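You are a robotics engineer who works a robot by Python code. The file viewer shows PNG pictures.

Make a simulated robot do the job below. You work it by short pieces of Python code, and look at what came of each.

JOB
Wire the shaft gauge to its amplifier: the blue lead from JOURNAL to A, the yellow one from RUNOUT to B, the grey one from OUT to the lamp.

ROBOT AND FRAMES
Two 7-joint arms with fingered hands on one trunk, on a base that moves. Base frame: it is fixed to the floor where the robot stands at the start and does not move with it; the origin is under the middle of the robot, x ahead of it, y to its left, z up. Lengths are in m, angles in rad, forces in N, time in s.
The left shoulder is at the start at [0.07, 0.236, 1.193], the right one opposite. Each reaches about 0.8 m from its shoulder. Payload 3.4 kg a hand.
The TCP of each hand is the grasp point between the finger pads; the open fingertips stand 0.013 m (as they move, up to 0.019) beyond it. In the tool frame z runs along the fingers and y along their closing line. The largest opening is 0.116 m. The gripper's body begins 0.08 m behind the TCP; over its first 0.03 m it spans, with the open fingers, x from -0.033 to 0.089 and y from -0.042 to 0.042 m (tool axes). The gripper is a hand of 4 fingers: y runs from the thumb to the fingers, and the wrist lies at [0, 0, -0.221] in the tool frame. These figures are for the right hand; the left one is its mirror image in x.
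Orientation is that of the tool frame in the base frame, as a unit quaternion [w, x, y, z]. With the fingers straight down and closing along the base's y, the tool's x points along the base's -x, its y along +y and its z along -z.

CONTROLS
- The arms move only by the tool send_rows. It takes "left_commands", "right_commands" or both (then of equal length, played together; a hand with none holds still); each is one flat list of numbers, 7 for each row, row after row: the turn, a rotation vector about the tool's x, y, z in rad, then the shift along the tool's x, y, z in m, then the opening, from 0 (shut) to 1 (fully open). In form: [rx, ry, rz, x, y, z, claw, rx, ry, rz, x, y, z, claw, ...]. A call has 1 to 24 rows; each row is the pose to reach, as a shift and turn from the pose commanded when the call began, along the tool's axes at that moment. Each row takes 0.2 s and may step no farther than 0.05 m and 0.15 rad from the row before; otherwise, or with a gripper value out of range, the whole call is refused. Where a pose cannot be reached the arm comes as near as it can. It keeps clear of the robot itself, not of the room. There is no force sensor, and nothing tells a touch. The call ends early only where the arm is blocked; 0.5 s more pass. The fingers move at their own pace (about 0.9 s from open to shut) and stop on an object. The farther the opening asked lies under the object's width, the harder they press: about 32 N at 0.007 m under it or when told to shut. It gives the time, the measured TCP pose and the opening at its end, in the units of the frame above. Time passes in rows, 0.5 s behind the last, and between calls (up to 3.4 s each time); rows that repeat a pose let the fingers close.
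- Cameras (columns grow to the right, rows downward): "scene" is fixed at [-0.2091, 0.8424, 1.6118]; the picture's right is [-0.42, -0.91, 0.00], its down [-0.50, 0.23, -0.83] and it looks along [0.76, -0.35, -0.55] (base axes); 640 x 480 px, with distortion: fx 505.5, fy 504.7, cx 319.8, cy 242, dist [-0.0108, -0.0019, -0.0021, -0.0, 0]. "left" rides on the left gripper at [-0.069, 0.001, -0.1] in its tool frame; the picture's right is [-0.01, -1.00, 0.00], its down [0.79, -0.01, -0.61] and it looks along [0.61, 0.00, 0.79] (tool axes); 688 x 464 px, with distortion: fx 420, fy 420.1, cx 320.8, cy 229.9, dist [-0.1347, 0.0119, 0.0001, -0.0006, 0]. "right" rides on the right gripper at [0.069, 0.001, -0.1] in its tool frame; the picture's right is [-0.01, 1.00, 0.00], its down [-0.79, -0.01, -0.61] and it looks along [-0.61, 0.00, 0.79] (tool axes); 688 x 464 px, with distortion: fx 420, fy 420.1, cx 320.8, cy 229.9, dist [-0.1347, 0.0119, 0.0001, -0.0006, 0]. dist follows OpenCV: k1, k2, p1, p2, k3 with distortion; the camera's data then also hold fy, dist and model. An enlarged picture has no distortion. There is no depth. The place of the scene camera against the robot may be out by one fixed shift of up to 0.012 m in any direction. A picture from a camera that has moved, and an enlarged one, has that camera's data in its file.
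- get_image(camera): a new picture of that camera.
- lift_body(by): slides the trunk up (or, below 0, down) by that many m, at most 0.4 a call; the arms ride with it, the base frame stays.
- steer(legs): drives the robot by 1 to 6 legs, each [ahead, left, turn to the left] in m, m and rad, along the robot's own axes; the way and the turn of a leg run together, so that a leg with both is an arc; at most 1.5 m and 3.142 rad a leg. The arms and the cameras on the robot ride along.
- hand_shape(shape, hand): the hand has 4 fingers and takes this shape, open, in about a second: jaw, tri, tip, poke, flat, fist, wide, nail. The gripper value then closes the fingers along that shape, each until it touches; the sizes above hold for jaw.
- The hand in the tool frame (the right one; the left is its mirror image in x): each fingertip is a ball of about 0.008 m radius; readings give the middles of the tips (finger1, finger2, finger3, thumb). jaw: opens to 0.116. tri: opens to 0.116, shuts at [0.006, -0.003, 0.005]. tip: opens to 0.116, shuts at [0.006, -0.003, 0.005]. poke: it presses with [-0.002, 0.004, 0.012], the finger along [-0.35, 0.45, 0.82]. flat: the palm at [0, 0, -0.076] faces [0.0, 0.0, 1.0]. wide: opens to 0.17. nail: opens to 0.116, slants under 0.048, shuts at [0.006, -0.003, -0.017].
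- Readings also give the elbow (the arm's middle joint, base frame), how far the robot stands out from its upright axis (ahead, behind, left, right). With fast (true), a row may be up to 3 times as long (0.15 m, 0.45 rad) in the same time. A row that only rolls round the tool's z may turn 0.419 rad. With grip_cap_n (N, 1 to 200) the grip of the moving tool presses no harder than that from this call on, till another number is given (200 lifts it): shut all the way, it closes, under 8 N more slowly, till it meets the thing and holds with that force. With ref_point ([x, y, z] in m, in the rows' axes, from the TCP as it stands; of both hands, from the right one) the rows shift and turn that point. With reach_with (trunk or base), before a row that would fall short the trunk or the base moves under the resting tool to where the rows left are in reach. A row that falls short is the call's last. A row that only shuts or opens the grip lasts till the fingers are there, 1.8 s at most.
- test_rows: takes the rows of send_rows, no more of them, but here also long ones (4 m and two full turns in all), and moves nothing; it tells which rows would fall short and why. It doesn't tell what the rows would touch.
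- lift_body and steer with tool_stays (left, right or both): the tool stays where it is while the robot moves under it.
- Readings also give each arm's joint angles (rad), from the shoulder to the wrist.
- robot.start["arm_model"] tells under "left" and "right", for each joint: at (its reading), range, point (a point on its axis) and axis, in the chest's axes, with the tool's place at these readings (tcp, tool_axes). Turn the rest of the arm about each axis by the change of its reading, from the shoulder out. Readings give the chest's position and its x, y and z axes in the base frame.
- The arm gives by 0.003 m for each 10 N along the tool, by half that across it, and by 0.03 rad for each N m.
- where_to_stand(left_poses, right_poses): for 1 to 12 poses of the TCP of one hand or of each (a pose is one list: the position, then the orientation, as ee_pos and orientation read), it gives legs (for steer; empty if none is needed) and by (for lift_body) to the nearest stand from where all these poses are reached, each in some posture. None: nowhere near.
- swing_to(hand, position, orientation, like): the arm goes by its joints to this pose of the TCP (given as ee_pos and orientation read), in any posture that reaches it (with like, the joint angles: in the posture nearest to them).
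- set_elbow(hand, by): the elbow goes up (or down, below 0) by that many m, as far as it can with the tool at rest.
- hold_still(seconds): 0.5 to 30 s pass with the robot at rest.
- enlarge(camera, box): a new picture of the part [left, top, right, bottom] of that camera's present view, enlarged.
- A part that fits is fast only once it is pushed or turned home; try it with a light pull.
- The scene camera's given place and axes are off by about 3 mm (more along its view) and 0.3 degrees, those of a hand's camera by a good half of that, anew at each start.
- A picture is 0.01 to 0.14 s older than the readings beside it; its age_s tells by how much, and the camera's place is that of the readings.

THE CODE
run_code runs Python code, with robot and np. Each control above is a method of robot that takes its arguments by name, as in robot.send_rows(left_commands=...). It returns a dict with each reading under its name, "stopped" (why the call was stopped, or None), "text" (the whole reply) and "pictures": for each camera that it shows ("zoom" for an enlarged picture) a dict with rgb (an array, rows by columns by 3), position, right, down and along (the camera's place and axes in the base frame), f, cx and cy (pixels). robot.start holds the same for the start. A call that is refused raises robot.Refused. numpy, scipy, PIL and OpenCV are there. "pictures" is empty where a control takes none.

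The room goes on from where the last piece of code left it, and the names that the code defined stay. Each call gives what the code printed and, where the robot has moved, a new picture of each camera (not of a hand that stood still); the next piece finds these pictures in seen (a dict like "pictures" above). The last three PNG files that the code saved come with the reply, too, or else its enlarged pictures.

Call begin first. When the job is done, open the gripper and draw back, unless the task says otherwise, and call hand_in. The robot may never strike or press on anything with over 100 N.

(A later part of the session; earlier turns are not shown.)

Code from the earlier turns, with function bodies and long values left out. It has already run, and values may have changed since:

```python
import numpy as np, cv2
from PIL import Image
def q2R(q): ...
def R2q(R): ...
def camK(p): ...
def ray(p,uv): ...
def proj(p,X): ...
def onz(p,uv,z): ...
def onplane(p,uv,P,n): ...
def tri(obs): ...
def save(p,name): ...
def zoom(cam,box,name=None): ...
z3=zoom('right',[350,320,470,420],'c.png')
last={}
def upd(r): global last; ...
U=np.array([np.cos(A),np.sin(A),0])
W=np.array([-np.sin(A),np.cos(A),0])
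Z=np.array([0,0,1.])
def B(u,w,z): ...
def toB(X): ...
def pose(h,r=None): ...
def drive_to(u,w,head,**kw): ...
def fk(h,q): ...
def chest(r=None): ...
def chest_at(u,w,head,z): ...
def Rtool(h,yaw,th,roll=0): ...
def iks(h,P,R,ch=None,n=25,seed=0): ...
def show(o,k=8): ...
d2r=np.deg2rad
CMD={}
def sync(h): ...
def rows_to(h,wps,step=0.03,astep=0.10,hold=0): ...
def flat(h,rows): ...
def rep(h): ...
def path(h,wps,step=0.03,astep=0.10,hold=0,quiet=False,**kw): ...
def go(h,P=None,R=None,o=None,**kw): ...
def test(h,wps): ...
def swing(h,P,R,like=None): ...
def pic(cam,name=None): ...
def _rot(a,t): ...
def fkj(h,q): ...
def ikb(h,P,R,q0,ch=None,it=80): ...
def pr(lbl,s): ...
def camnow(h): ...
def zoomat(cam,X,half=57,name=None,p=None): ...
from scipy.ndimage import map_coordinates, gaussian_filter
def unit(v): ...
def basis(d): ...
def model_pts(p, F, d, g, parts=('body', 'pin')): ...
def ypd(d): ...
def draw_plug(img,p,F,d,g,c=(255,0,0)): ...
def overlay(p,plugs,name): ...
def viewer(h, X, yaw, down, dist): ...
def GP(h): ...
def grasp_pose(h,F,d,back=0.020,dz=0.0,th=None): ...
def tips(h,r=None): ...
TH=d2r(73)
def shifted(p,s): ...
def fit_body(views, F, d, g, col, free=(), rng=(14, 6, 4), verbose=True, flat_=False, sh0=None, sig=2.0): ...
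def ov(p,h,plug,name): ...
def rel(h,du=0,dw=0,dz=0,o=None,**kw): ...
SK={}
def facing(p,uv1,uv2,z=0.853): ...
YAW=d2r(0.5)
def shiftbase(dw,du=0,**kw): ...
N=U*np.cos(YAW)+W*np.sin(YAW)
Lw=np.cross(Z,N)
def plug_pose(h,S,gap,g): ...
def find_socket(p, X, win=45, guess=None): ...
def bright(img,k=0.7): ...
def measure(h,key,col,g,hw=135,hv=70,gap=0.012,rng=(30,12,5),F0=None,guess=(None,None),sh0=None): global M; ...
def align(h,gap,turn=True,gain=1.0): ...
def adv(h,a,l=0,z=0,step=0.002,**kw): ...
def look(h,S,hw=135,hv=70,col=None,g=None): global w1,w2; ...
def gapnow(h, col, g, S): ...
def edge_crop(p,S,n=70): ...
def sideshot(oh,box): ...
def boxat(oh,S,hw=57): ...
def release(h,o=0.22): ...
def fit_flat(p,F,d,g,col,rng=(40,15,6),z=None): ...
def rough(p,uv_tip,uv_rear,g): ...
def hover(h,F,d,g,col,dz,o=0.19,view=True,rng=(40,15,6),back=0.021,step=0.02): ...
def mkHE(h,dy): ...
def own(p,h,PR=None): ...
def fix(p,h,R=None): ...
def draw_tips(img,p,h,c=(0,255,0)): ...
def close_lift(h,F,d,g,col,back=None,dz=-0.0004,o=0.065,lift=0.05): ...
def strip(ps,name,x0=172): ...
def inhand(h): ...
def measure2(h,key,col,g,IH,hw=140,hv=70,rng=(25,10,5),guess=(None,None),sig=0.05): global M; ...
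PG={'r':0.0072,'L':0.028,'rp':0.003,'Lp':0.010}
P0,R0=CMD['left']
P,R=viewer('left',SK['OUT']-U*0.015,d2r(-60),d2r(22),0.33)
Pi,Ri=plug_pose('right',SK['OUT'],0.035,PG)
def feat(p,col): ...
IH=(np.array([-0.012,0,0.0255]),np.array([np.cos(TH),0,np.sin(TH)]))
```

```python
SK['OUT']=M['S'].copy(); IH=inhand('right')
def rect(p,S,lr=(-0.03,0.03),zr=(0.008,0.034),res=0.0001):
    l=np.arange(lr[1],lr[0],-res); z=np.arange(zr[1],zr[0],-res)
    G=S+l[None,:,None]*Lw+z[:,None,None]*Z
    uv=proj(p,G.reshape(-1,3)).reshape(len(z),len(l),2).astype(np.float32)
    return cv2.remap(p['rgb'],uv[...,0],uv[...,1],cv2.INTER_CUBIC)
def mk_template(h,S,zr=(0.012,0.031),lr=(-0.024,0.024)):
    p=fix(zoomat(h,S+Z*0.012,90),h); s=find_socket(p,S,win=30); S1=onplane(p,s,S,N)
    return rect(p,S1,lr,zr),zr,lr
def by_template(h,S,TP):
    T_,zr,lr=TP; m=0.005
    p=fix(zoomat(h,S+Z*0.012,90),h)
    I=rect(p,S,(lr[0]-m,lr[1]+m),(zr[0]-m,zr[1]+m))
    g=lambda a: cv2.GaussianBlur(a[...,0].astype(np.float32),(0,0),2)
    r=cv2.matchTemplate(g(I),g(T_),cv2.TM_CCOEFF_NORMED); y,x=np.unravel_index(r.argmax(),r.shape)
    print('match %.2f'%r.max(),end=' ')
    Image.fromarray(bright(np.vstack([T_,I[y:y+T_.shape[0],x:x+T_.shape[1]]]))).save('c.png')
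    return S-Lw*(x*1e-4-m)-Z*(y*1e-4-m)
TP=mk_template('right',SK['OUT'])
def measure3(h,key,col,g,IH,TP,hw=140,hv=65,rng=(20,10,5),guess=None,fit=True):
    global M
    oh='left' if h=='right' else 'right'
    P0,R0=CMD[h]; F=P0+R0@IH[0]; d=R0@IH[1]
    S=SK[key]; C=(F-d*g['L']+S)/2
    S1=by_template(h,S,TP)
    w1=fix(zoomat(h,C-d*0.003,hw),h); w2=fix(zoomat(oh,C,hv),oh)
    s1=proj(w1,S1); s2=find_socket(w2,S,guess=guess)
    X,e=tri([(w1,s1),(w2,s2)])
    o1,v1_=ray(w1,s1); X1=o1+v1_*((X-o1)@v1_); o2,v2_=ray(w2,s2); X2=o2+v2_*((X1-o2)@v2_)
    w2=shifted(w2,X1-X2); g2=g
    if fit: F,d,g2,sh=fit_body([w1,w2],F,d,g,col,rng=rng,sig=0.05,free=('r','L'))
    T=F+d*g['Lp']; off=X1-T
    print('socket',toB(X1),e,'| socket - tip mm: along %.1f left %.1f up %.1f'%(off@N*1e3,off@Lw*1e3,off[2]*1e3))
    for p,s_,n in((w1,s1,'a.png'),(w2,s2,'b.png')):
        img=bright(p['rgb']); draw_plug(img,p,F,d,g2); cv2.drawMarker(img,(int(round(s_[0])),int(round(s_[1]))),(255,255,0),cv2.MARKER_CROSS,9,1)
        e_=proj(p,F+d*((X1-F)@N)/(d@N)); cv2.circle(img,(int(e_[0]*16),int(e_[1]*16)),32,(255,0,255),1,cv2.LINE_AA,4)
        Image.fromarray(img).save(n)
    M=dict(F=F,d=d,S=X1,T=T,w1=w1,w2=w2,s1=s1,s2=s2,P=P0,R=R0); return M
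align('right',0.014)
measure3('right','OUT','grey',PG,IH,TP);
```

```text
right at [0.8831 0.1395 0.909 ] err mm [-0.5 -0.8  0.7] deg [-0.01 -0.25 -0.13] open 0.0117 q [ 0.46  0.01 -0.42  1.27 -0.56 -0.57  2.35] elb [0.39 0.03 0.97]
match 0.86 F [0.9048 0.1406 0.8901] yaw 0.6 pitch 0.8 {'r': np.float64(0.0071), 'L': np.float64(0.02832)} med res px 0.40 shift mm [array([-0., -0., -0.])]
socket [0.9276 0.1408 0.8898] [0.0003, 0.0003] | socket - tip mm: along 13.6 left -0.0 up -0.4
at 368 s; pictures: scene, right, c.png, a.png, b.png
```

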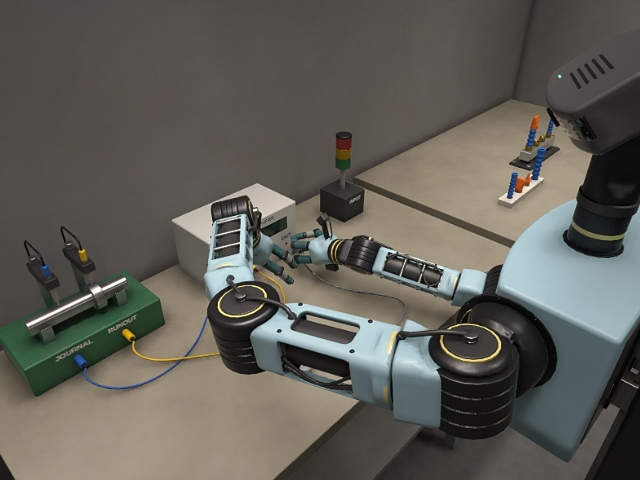

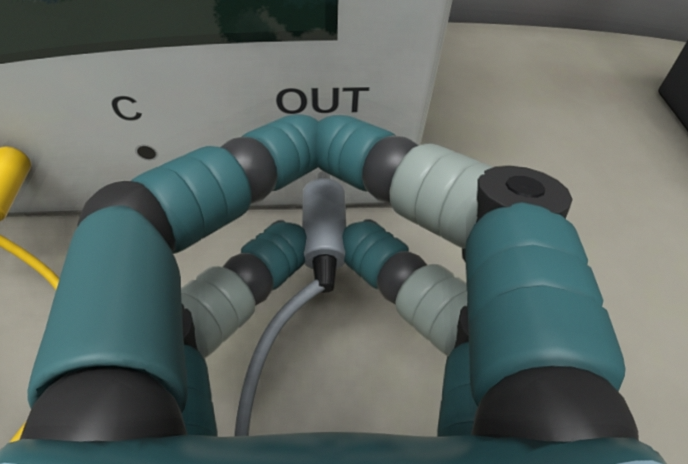

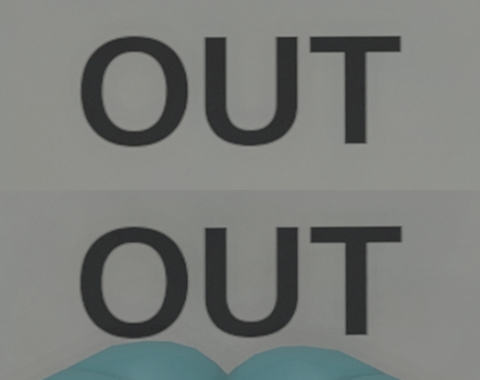

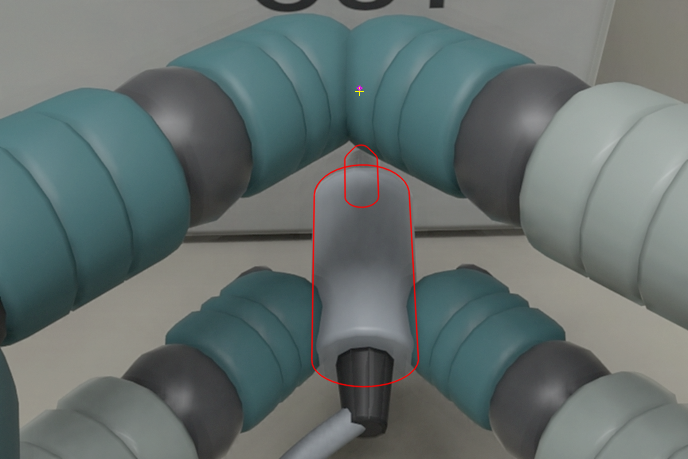

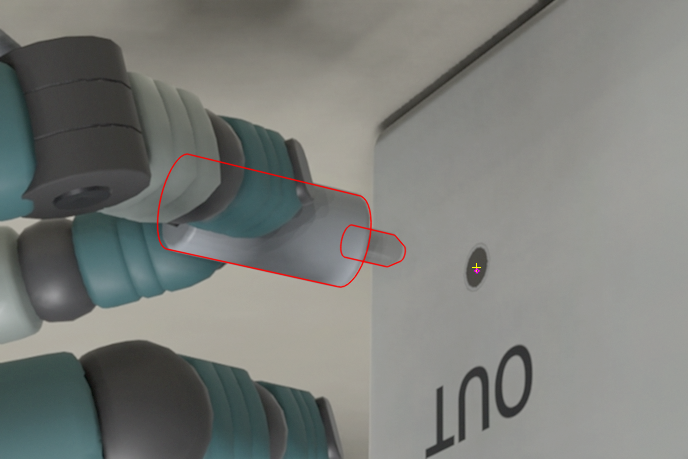

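```python
SKm=M['S'].copy(); IH=inhand('right')
adv('right',0.0115,0,-0.0003)
Phome=CMD['right'][0]+N*((M['S']-M['F'])@N-0.0115)
w1=fix(zoomat('right',SKm-N*0.004,57),'right'); w2=fix(zoomat('left',SKm-N*0.008,57),'left')
Image.fromarray(bright(w1['rgb'])).save('a.png'); Image.fromarray(bright(w2['rgb'])).save('b.png')
```

```text
right at [0.8942 0.1416 0.91  ] err mm [-0.9  1.2  2. ] deg [ 0.08 -0.26 -0.06] open 0.0117 q [ 0.5  -0.01 -0.41  1.21 -0.56 -0.55  2.36] elb [0.39 0.03 0.97]
at 370 s; pictures: scene, right, a.png, b.png
```

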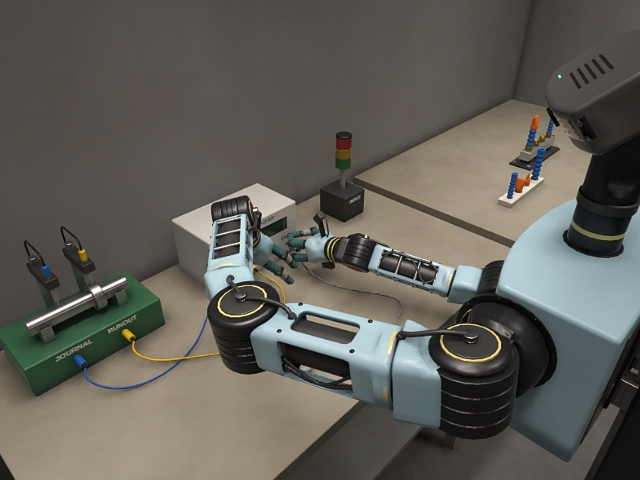

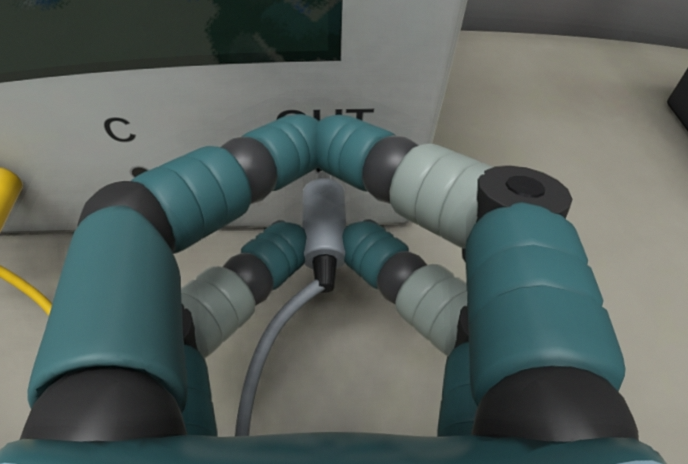

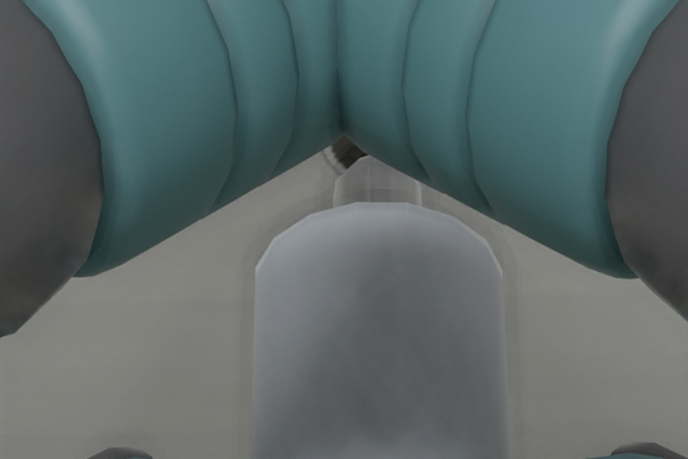

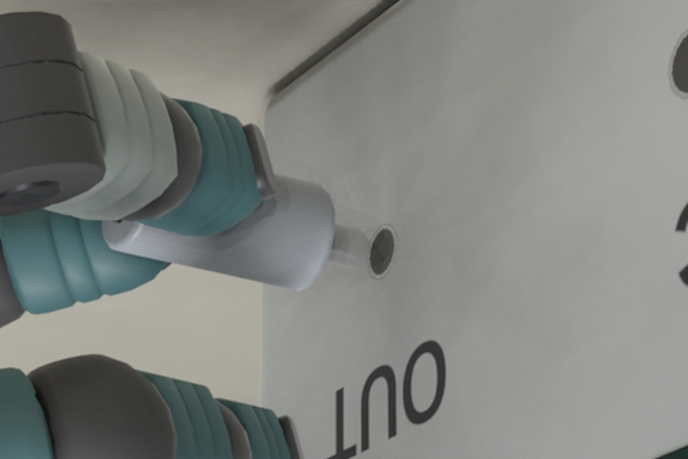

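```python
bx=boxat('left',SKm); ps=[]
adv('right',0.005,-0.0004,0,step=0.001); ps.append(zoom('left',bx))
for a in [0.003,0.003,0.002]:
    adv('right',a,step=0.001); ps.append(zoom('left',bx))
strip(ps,'a.png'); print(last['right_fingertips'],'to home',(Phome-CMD['right'][0])@N)
```

```text
right at [0.8988 0.1398 0.9088] err mm [-1.3 -0.2  0.8] deg [ 0.08 -0.26 -0.06] open 0.0117 q [ 0.52 -0.01 -0.41  1.18 -0.56 -0.54  2.36] elb [0.4  0.03 0.98]
right at [0.9019 0.1403 0.9083] err mm [-1.2  0.2  0.3] deg [ 0.03 -0.16  0.04] open 0.0117 q [ 0.54 -0.02 -0.4   1.15 -0.56 -0.53  2.36] elb [0.4  0.03 0.98]
right at [0.9031 0.1401 0.9093] err mm [-3.  -0.   1.3] deg [ 0.05 -0.    0.04] open 0.0121 q [ 0.55 -0.02 -0.4   1.14 -0.56 -0.53  2.36] elb [0.4  0.03 0.98]
right at [0.9038 0.139  0.9096] err mm [-4.3 -1.1  1.6] deg [-0.01  0.17 -0.03] open 0.0119 q [ 0.55 -0.02 -0.4   1.13 -0.56 -0.53  2.36] elb [0.4  0.03 0.98]
[[0.0195, 0.0037, 0.0003], [-0.019, 0.0115, 0.0042], [-0.0187, -0.0118, 0.0039], [0.0191, -0.0071, 0.001]] to home -0.0017126595415250165
at 374 s; pictures: scene, right, a.png
```

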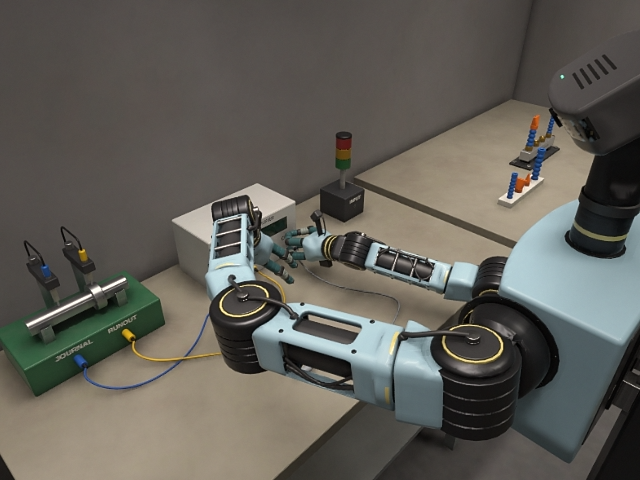

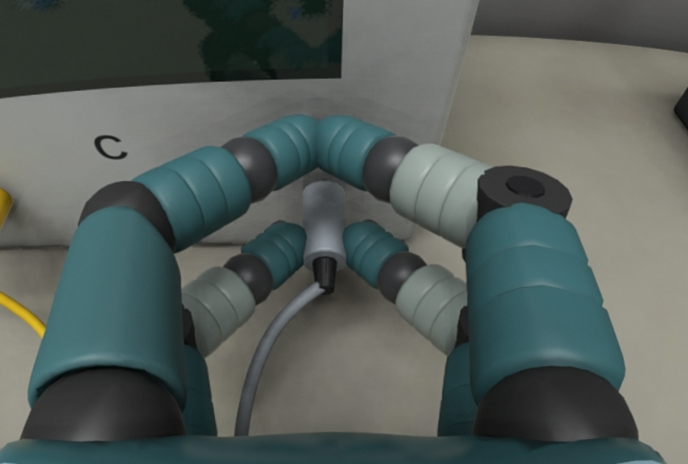

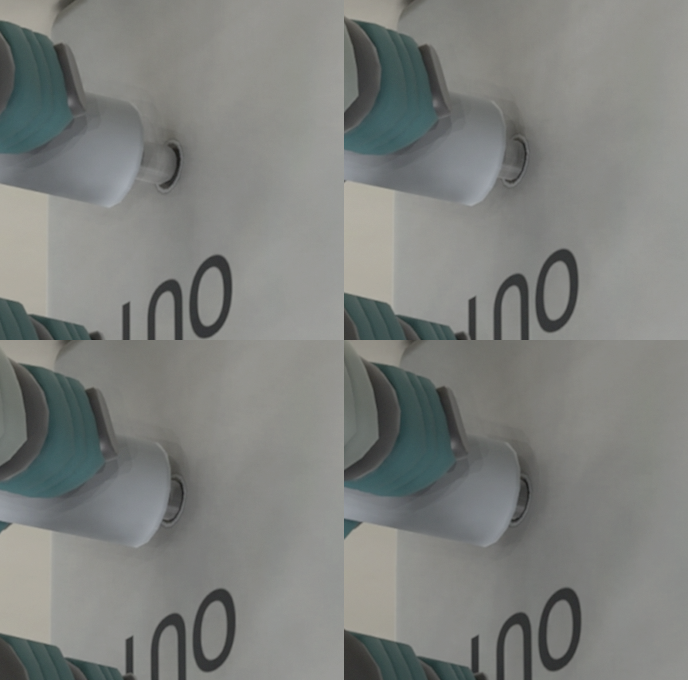

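```python
ps=[]
for a in [0.0015,0.0015,0.001,0.001]:
    adv('right',a,0,-0.0001,step=0.001); ps.append(zoom('left',bx))
strip(ps,'a.png'); print(last['right_fingertips'],'to home',(Phome-CMD['right'][0])@N)
```

```text
right at [0.9066 0.1407 0.9085] err mm [-3.   0.6  0.6] deg [-0.01  0.17 -0.03] open 0.0118 q [ 0.56 -0.03 -0.4   1.12 -0.56 -0.52  2.36] elb [0.41 0.04 0.98]
right at [0.9086 0.1408 0.9087] err mm [-2.5  0.7  0.9] deg [-0.01  0.17 -0.03] open 0.0118 q [ 0.56 -0.03 -0.4   1.1  -0.56 -0.52  2.37] elb [0.41 0.04 0.98]
right at [0.9086 0.1408 0.9086] err mm [-3.5  0.7  0.9] deg [-0.01  0.17 -0.03] open 0.0118 q [ 0.56 -0.03 -0.4   1.1  -0.56 -0.52  2.37] elb [0.41 0.04 0.98]
right at [0.9089 0.1407 0.9085] err mm [-4.2  0.6  0.9] deg [-0.01  0.17 -0.03] open 0.0118 q [ 0.57 -0.03 -0.39  1.09 -0.56 -0.51  2.37] elb [0.41 0.04 0.98]
[[0.0195, 0.0037, 0.0003], [-0.019, 0.0115, 0.0042], [-0.0192, -0.0119, 0.0021], [0.0191, -0.0071, 0.001]] to home -0.0067126595415250975
at 377 s; pictures: scene, right, a.png
```

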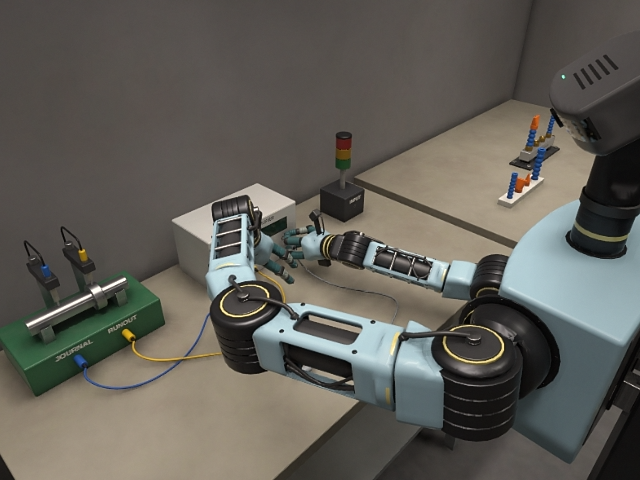

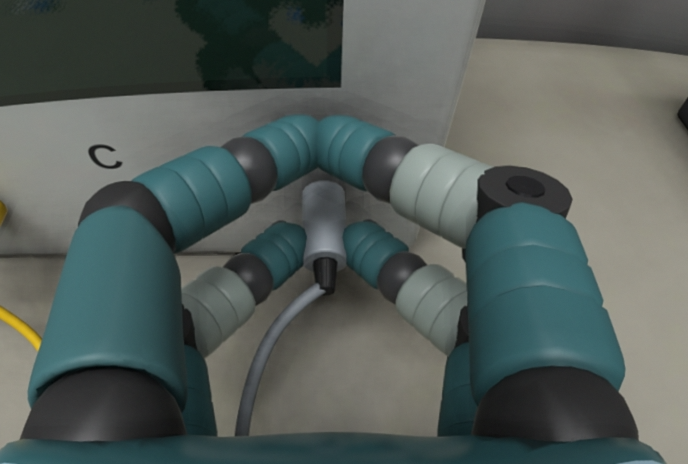

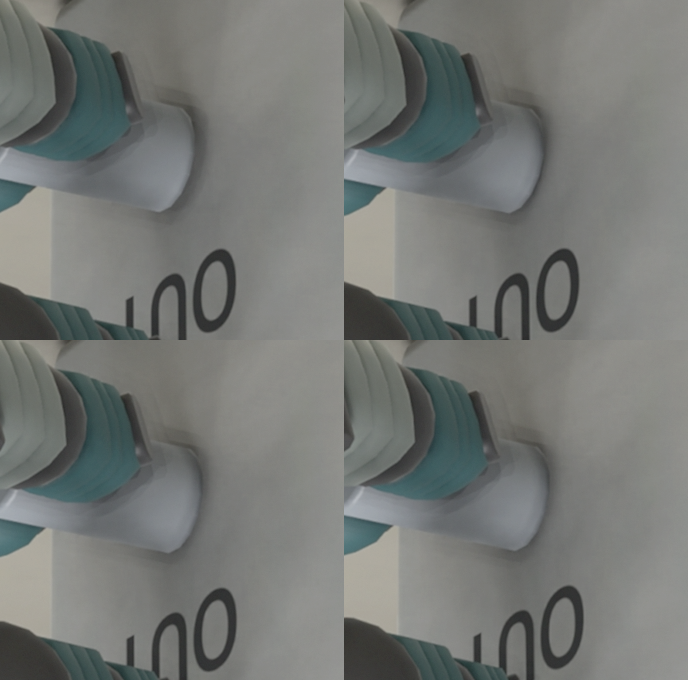

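```python
ps=[]
adv('right',0.0012,step=0.001); ps.append(zoom('left',bx))
adv('right',-0.0055,0.0003,0.0004,step=0.002); ps.append(zoom('left',bx))
adv('right',-0.002,step=0.001); ps.append(zoom('left',bx))
adv('right',0.005,step=0.002); ps.append(zoom('left',bx))
strip(ps,'a.png')
```

```text
right at [0.9085 0.1407 0.9088] err mm [-5.8  0.5  1.2] deg [-0.06  0.27  0.07] open 0.0118 q [ 0.57 -0.03 -0.39  1.09 -0.56 -0.51  2.36] elb [0.41 0.04 0.99]
right at [0.9083 0.1411 0.9101] err mm [-0.5  0.7  2.1] deg [-0.01  0.17 -0.03] open 0.0118 q [ 0.56 -0.03 -0.39  1.12 -0.56 -0.52  2.36] elb [0.41 0.03 0.98]
right at [0.9075 0.1397 0.91  ] err mm [ 0.7 -0.7  2. ] deg [ 0.03 -0.16  0.04] open 0.0116 q [ 0.55 -0.03 -0.39  1.13 -0.57 -0.52  2.36] elb [0.4  0.04 0.98]
right at [0.9078 0.1412 0.9093] err mm [-4.   0.7  1.3] deg [-0.11  0.1  -0.11] open 0.0116 q [ 0.57 -0.04 -0.39  1.1  -0.56 -0.52  2.36] elb [0.41 0.04 0.98]
at 381 s; pictures: scene, a.png
```

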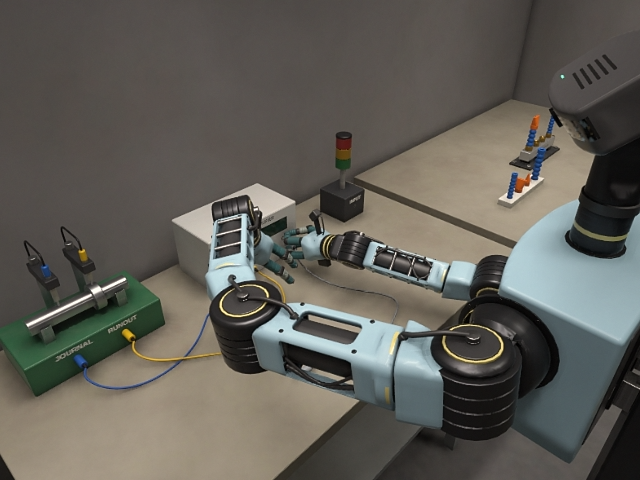

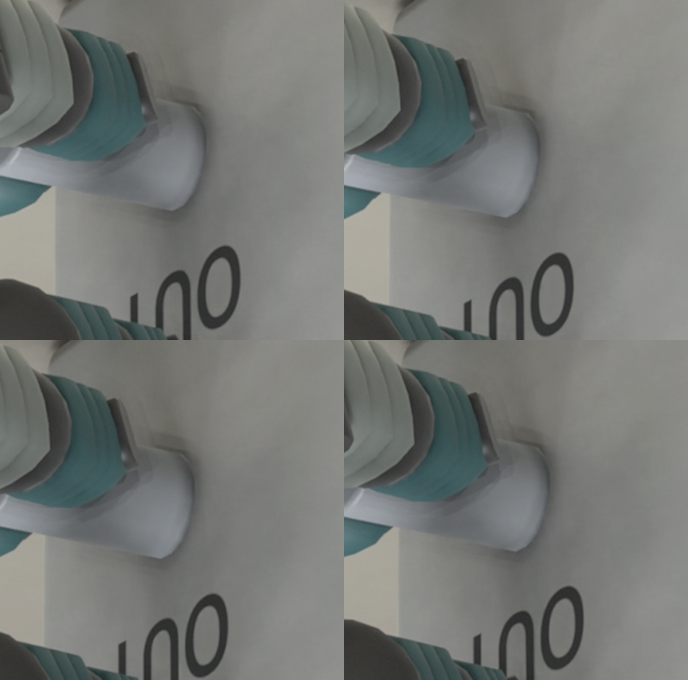

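```python
adv('right',-0.0032,step=0.002,quiet=True)
release('right'); go('right',o=0.6,hold=2,quiet=True)
zoom('left',bx,'a.png');
P,R=CMD['left']
path('left',[(P+B(-0.05,0.02,0.08),R,1.0),(B(.62,.50,1.10),Rtool('right',d2r(-90),d2r(15)),1.0)])
```

```text
right at [0.8386 0.1403 0.9786] err mm [0.  0.5 0.6] deg [ 0.05 -0.    0.04] open 0.0264 q [ 0.37  0.07 -0.44  1.66 -0.4  -0.84  2.18] elb [0.36 0.01 0.95]
left at [0.6178 0.4998 1.0992] err mm [-2.2 -0.2 -0.8] deg [-0.31 -0.09  0.06] open 0.1158 q [ 1.68  1.15 -1.36  1.84 -1.24  1.68  0.76] elb [0.38 0.73 1.22]
at 390 s; pictures: scene, right, left, a.png
```

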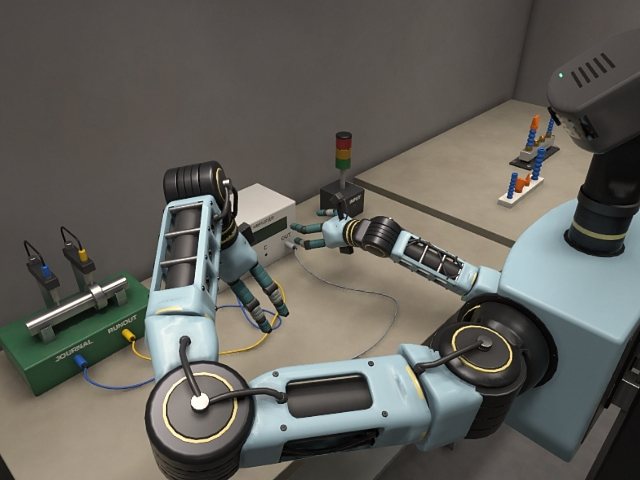

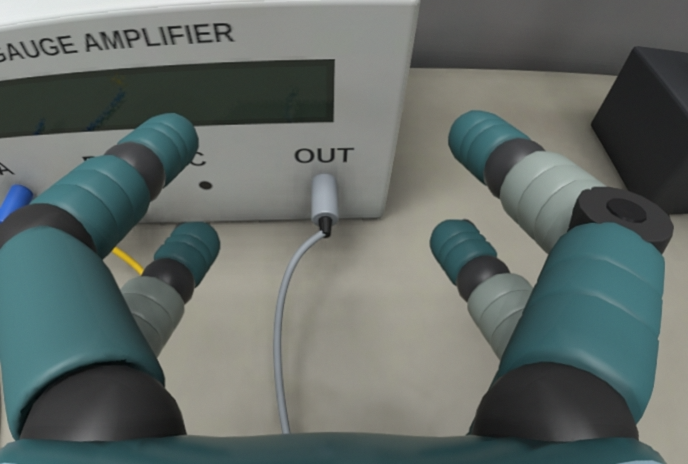

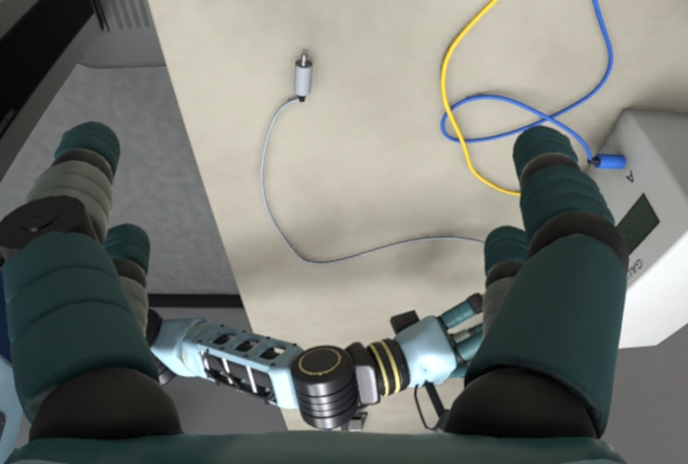

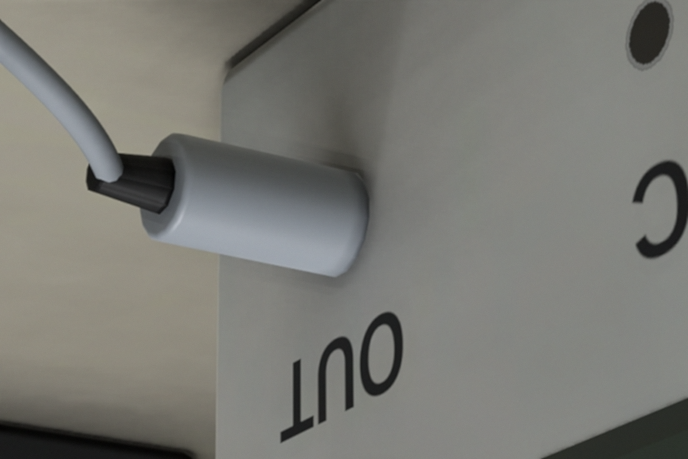

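```python
F,d=rough(own(seen['left'],'left'),(305,52),(302,99),PG); print(toB(F),ypd(d))
path('right',[(B(.78,.16,1.0),Rtool('right',d2r(25),TH),0.6),(B(.69,.22,1.0),Rtool('right',d2r(60),TH),0.6)],step=0.02,astep=0.08)
r=drive_to(0.155,0.39,-0.004); sync('left'); sync('right'); rep('right'); rep('left')
P,R=viewer('left',F,d2r(-92),d2r(24),0.36); print(toB(P)); pr('v',ikb('left',P,R,last['left_joint angles']))
go('left',P,R,astep=0.08)
Pg,Rg=grasp_pose('right',F,d,dz=0.11); go('right',Pg,Rg,o=0.19,astep=0.08,hold=3)
F,d=hover('right',F,d,PG,'grey',0.035,back=0.0228)
```

```text
len 0.0464705398716754
[0.6076 0.4067 0.8573] (np.float64(85.56403783098996), np.float64(0.0))
right at [0.6885 0.2197 1.0016] err mm [-1.5 -0.3  1.6] deg [-0.02 -0.15 -0.17] open 0.0688 q [ 0.61  0.88 -0.88  1.98  1.43 -0.43  1.13] elb [ 0.37 -0.18  1.05]
robot at [0.155  0.3976] -0.0030000000000000027
right at [0.6736 0.3627 1.0009] err mm [0. 0. 0.] deg [0. 0. 0.] open 0.0688 q [ 0.61  0.88 -0.88  1.98  1.43 -0.43  1.13] elb [ 0.35 -0.04  1.05]
left at [0.6031 0.6422 1.0981] err mm [0. 0. 0.] deg [0. 0. 0.] open 0.1158 q [ 1.69  1.15 -1.35  1.84 -1.24  1.68  0.76] elb [0.36 0.87 1.22]
[0.6163 0.6272 0.9484]
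v err0.000 m0.74 [ 1.27  1.19 -1.38  1.77 -1.26  1.27  0.46] elb [0.35 0.87 1.17]
left at [0.6168 0.6257 0.9503] err mm [ 0.5 -1.6  1.9] deg [0.21 0.12 0.24] open 0.1158 q [ 1.33  1.2  -1.44  1.78 -1.24  1.25  0.47] elb [0.35 0.87 1.17]
right at [0.6065 0.3862 0.9878] err mm [ 0.3 -1.8  1. ] deg [-0.01  0.01 -0.27] open 0.0221 q [ 0.56  0.78 -0.8   1.87  1.97 -0.82  0.47] elb [ 0.36 -0.02  1.03]
right at [0.6068 0.3826 0.9135] err mm [ 0.8 -2.6  1.7] deg [ 0.24  0.09 -0.17] open 0.0222 q [ 0.44  0.7  -0.8   1.7   1.99 -0.84  0.23] elb [ 0.34 -0.    1.  ]
free-depth z 0.8592 F [0.6056 0.4059 0.8573] yaw 86.5
at 401 s; pictures: scene, right, left, a.png, b.png
```

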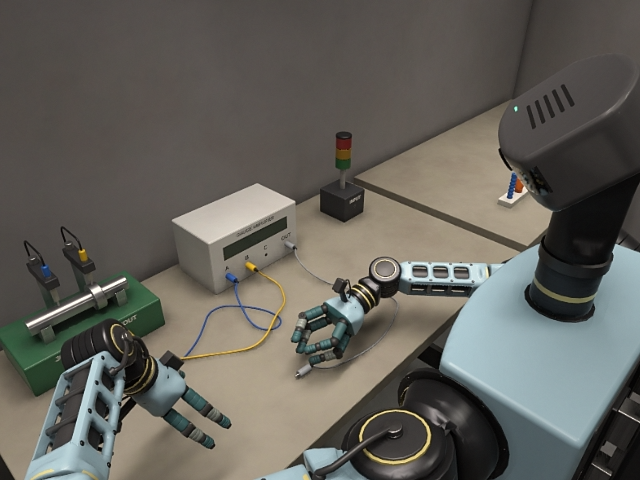

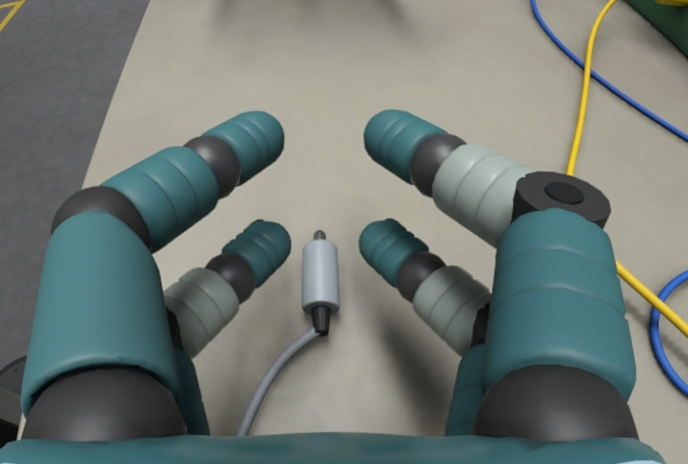

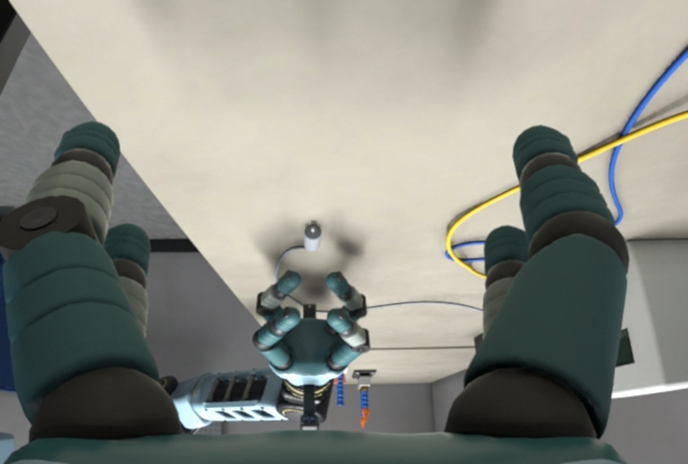

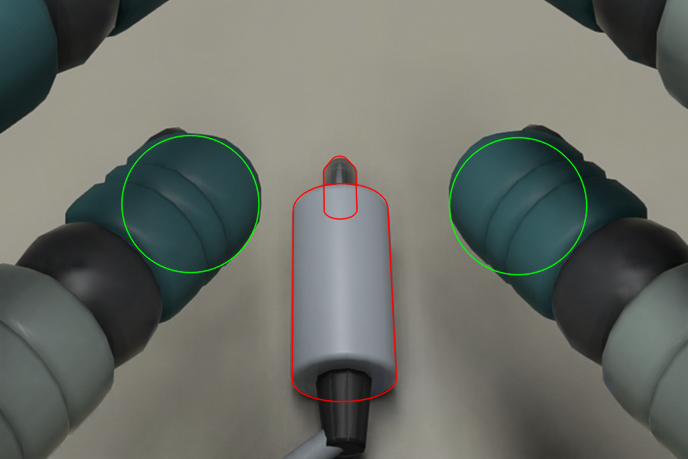

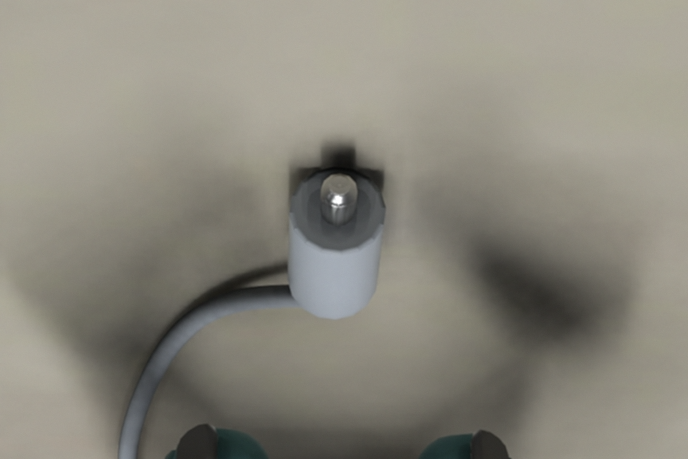

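```python
F,d=hover('right',F,d,PG,'grey',0.016,step=0.008,back=0.0228,rng=(25,10,5))
F,d=hover('right',F,d,PG,'grey',0.002,step=0.004,back=0.0228,rng=(25,10,5))
Pg,Rg=grasp_pose('right',F,d,back=0.0228); print('left to go',toB(Pg-CMD['right'][0])*1e3)
```

```text
right at [0.6036 0.3834 0.8918] err mm [-0.7 -1.  -1. ] deg [ 0.11  0.12 -0.33] open 0.0222 q [ 0.42  0.67 -0.8   1.64  2.   -0.87  0.16] elb [0.34 0.   1.  ]
free-depth z 0.8600 F [0.6066 0.4063 0.8573] yaw 86.5
right at [0.6063 0.3838 0.8807] err mm [ 1.  -1.   1.9] deg [ 0.11  0.12 -0.28] open 0.0222 q [ 0.43  0.65 -0.82  1.59  2.03 -0.87  0.11] elb [0.34 0.01 1.  ]
free-depth z 0.8586 F [0.606  0.4054 0.8573] yaw 86.7
left to go [-0.5307 -0.8823 -2.    ]
at 403 s; pictures: scene, right, a.png, b.png
```

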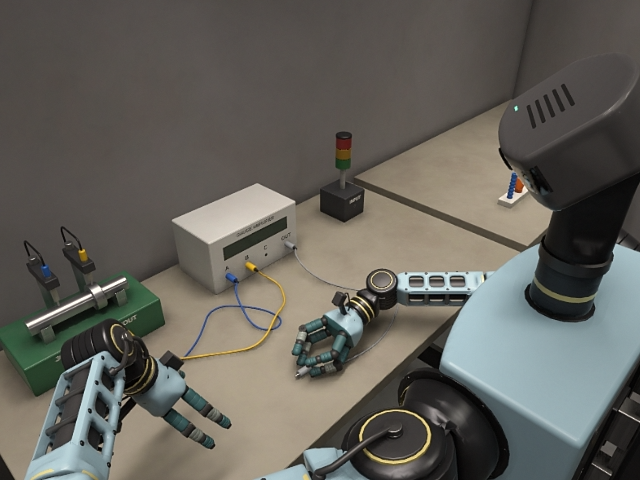

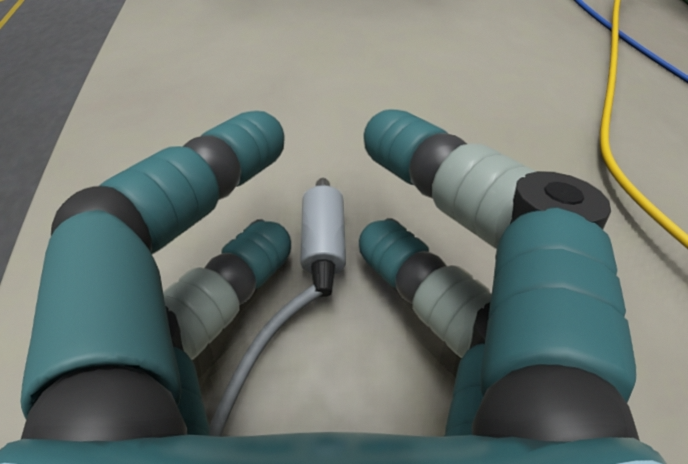

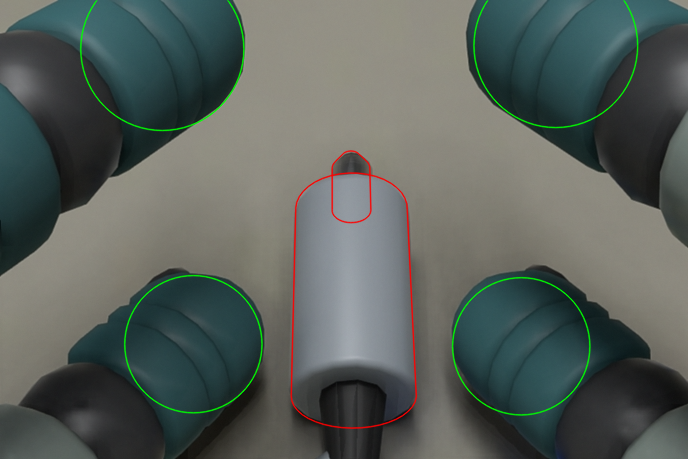

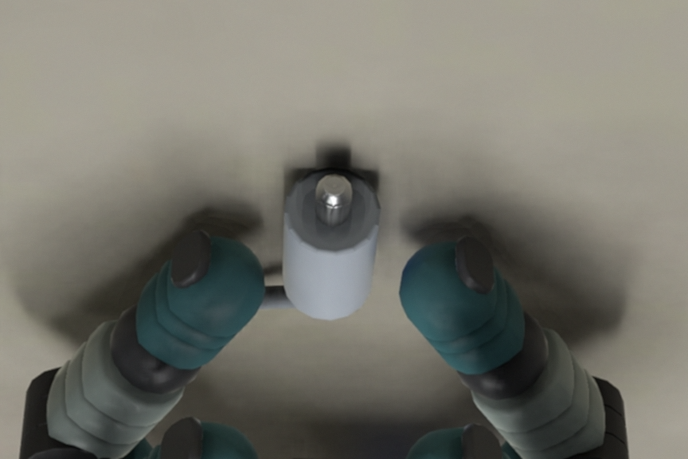

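```python
w=fix(zoomat('right',F-d*0.005,120),'right'); F,d=fit_flat(w,F,d,PG,'grey',rng=(12,6),z=0.8563)
close_lift('right',F,d,PG,'grey',back=0.0228,dz=-0.0004,lift=0.05)
```

```text
free-depth z 0.8587 F [0.6061 0.4061 0.8563] yaw 86.5
right at [0.6041 0.3836 0.8764] err mm [-0.6 -1.   1. ] deg [ 0.11  0.12 -0.29] open 0.0222 q [ 0.42  0.65 -0.82  1.59  2.03 -0.87  0.1 ] elb [0.34 0.01 1.  ]
right at [0.6039 0.3836 0.8763] err mm [-0.9 -1.   0.9] deg [ 0.11  0.12 -0.29] open 0.0098 q [ 0.42  0.65 -0.82  1.59  2.03 -0.87  0.1 ] elb [0.33 0.01 1.  ]
right at [0.604  0.383  0.9258] err mm [-0.8 -1.6  0.4] deg [-0.01  0.18 -0.05] open 0.0101 q [ 0.47  0.72 -0.81  1.73  2.   -0.85  0.26] elb [ 0.34 -0.01  1.01]
[[0.0188, 0.005, 0.0003], [-0.0191, 0.0138, 0.0038], [-0.0193, -0.0125, 0.0036], [0.0182, -0.0067, 0.0022]]
at 409 s; pictures: scene, right, a.png, b.png
```

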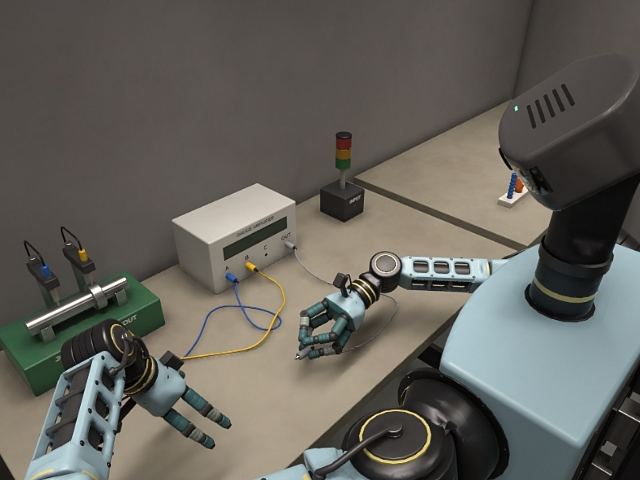

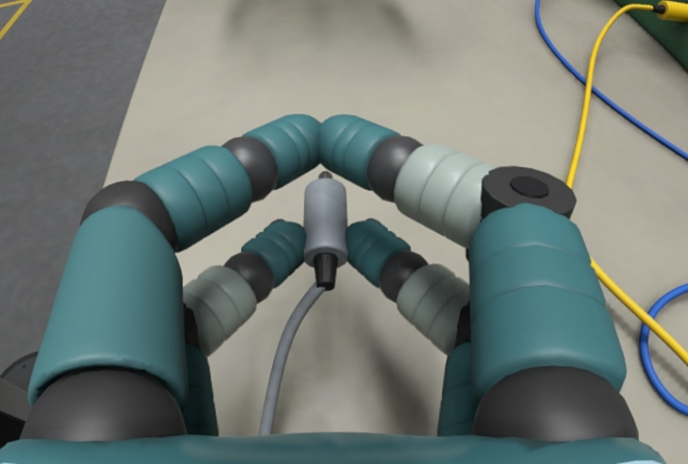

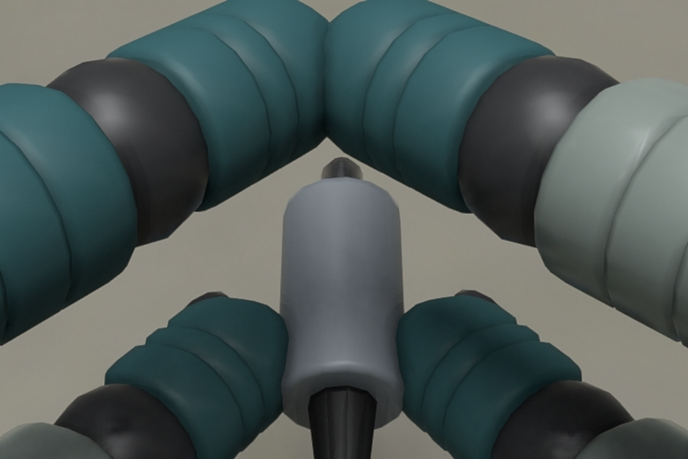

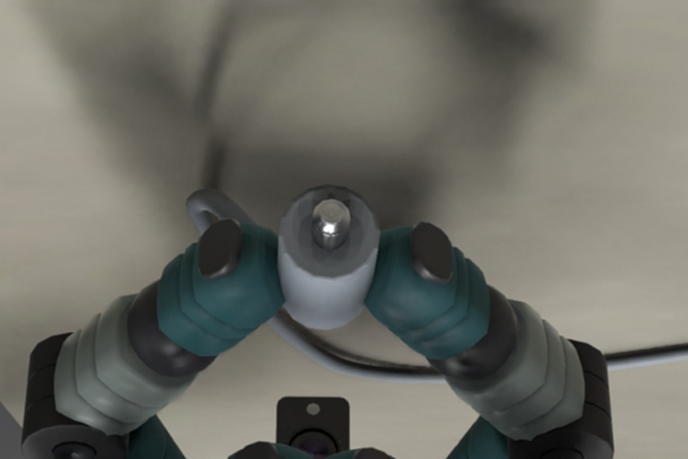

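```python
go('left',B(.62,.60,1.12),Rtool('right',d2r(-70),d2r(25)))
path('right',[(B(.63,.36,1.0),Rtool('right',d2r(80),TH),0.065),(B(.68,.33,1.05),Rtool('right',d2r(55),TH),0.065)],step=0.015,astep=0.08)
r=drive_to(0.165,-0.025,-0.003); sync('left'); sync('right'); rep('right'); rep('left')
```

```text
left at [0.6187 0.5982 1.1229] err mm [-1.3 -1.8  2.9] deg [ 0.02 -0.08 -0.17] open 0.1158 q [ 1.66  1.16 -1.28  1.91 -1.24  1.5   1.16] elb [0.36 0.87 1.22]
right at [0.6807 0.3279 1.0496] err mm [ 0.7 -2.1 -0.4] deg [ 0.17 -0.1   0.27] open 0.0103 q [ 0.69  1.01 -0.86  2.08  1.35 -0.44  1.37] elb [ 0.34 -0.06  1.08]
robot at [ 0.1643 -0.0274] -0.0010000000000000009
right at [ 0.6899 -0.0927  1.0496] err mm [0. 0. 0.] deg [0. 0. 0.] open 0.0103 q [ 0.69  1.01 -0.85  2.08  1.35 -0.44  1.37] elb [ 0.36 -0.48  1.09]
left at [0.6282 0.1787 1.1235] err mm [0. 0. 0.] deg [0. 0. 0.] open 0.1158 q [ 1.66  1.15 -1.28  1.91 -1.23  1.51  1.16] elb [0.37 0.45 1.22]
at 417 s; pictures: scene, right, left
```

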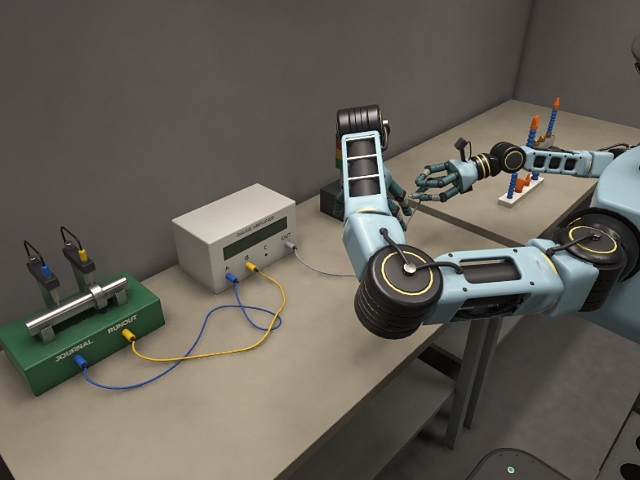

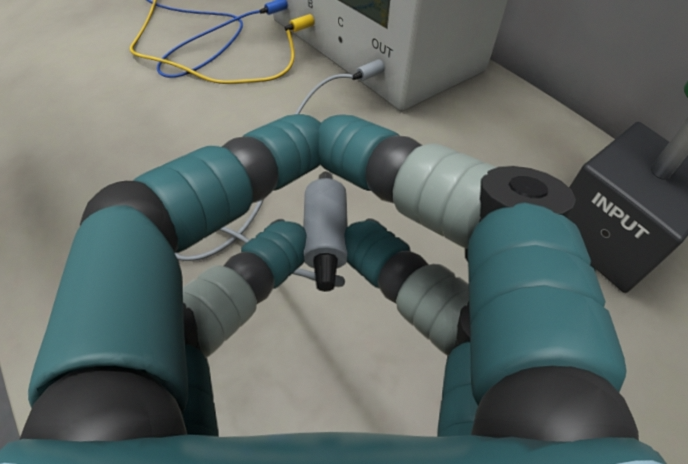

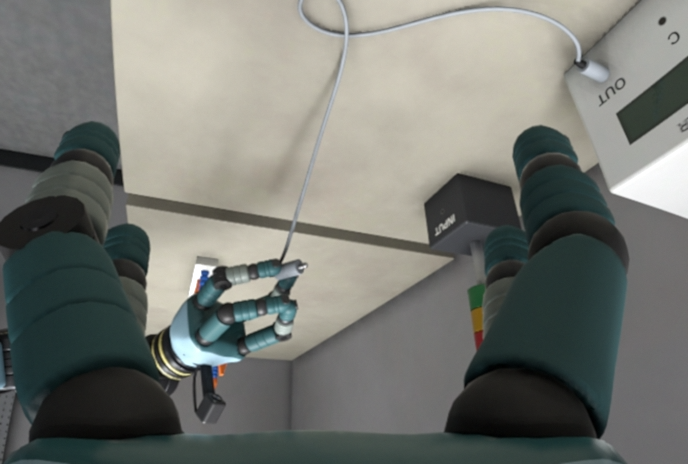

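```python
print(facing(z3,(390,78),(190,127),0.852),facing(z3,(430,254),(212,302),0.924))
Rr=own(seen['right'],'right'); Ll=own(seen['left'],'left')
X,e=tri([(z3,(299.5,184.5)),(Rr,(605.5,233.5))]); print(toB(X),e); SK['IN']=X
path('right',[(B(.77,-.12,1.0),Rtool('right',d2r(25),TH),0.065),(B(.82,-.135,.96),Rtool('right',YAW,TH),0.065)],step=0.015,astep=0.08)
P,R=viewer('left',SK['IN']-U*0.015,d2r(-58),d2r(22),0.33); print(toB(P))
path('left',[(P+B(-0.05,0.02,0.07),R,1.0),(P,R,1.0)],astep=0.08)
```

```text
(array([ 0.9305, -0.0919,  0.852 ]), array([ 0.932 , -0.1741,  0.852 ]), np.float64(0.9950729118643846)) (array([ 0.9393, -0.0934,  0.924 ]), array([ 0.9407, -0.176 ,  0.924 ]), np.float64(0.9688464267293386))
[ 0.9345 -0.1352  0.8869] [0.0004, 0.0004]
right at [ 0.822  -0.1328  0.9609] err mm [2.  2.2 0.9] deg [0.08 0.2  0.07] open 0.0103 q [ 0.35  0.15 -0.53  1.68 -0.43 -0.84  2.32] elb [ 0.35 -0.29  0.96]
[0.8165 0.0315 0.959 ]
left at [0.8144 0.0326 0.9582] err mm [-2.1  1.2 -0.8] deg [ 0.04  0.18 -0.3 ] open 0.1158 q [ 1.4   0.4  -1.44  1.07 -1.54  1.07  1.16] elb [0.5  0.29 1.16]
at 424 s; pictures: scene, right, left
```

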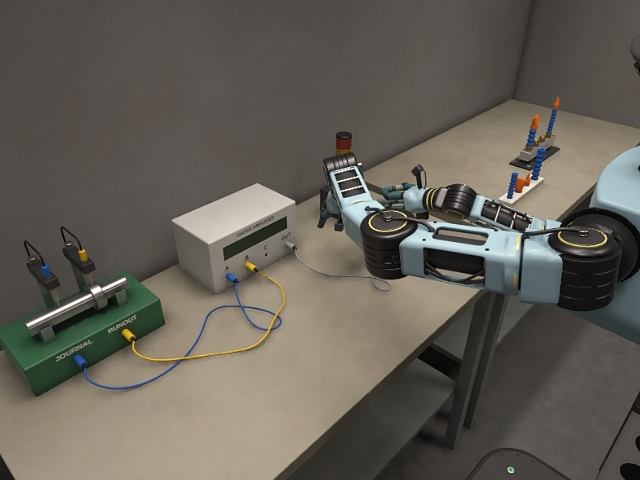

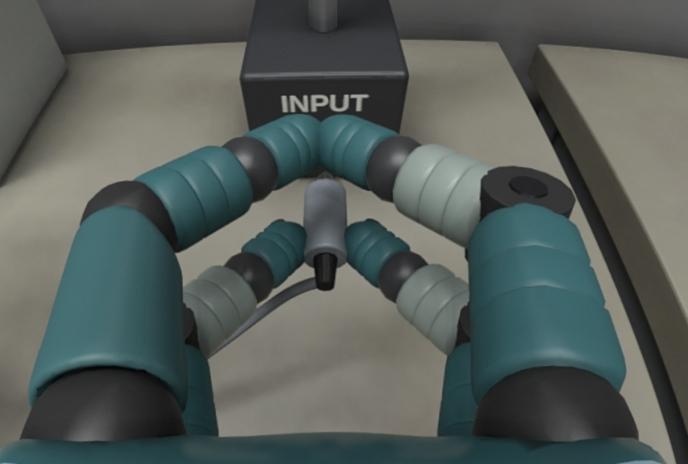

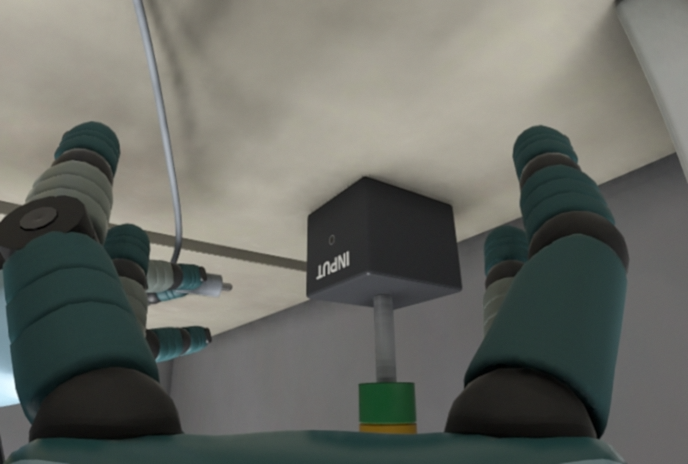

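```python
YAW=d2r(0.8); N=U*np.cos(YAW)+W*np.sin(YAW); Lw=np.cross(Z,N)
Pi,Ri=plug_pose('right',SK['IN'],0.044,PG)
path('right',[(Pi-N*0.01+Z*0.02,Ri,0.065),(Pi,Ri,0.065)],step=0.01)
IH=(np.array([-0.012,0,0.0255]),np.array([np.cos(TH),0,np.sin(TH)]))
measure2('right','IN','grey',PG,IH,hw=170,hv=80,rng=(30,12,5));
```

```text
right at [ 0.8648 -0.1353  0.9057] err mm [3.4 1.  0.2] deg [ 0.08  0.2  -0.23] open 0.0103 q [ 0.43  0.08 -0.5   1.35 -0.55 -0.62  2.44] elb [ 0.37 -0.27  0.96]
F [ 0.8845 -0.1362  0.8854] yaw 0.6 pitch -0.8 {'r': np.float64(0.0071), 'L': np.float64(0.02907)} med res px 0.62 shift mm [array([-0., -0., -0.])]
socket [ 0.9311 -0.1348  0.8884] [0.001, 0.001] | socket - tip mm: along 37.4 left 0.8 up 3.1
at 426 s; pictures: scene, right, a.png, b.png
```

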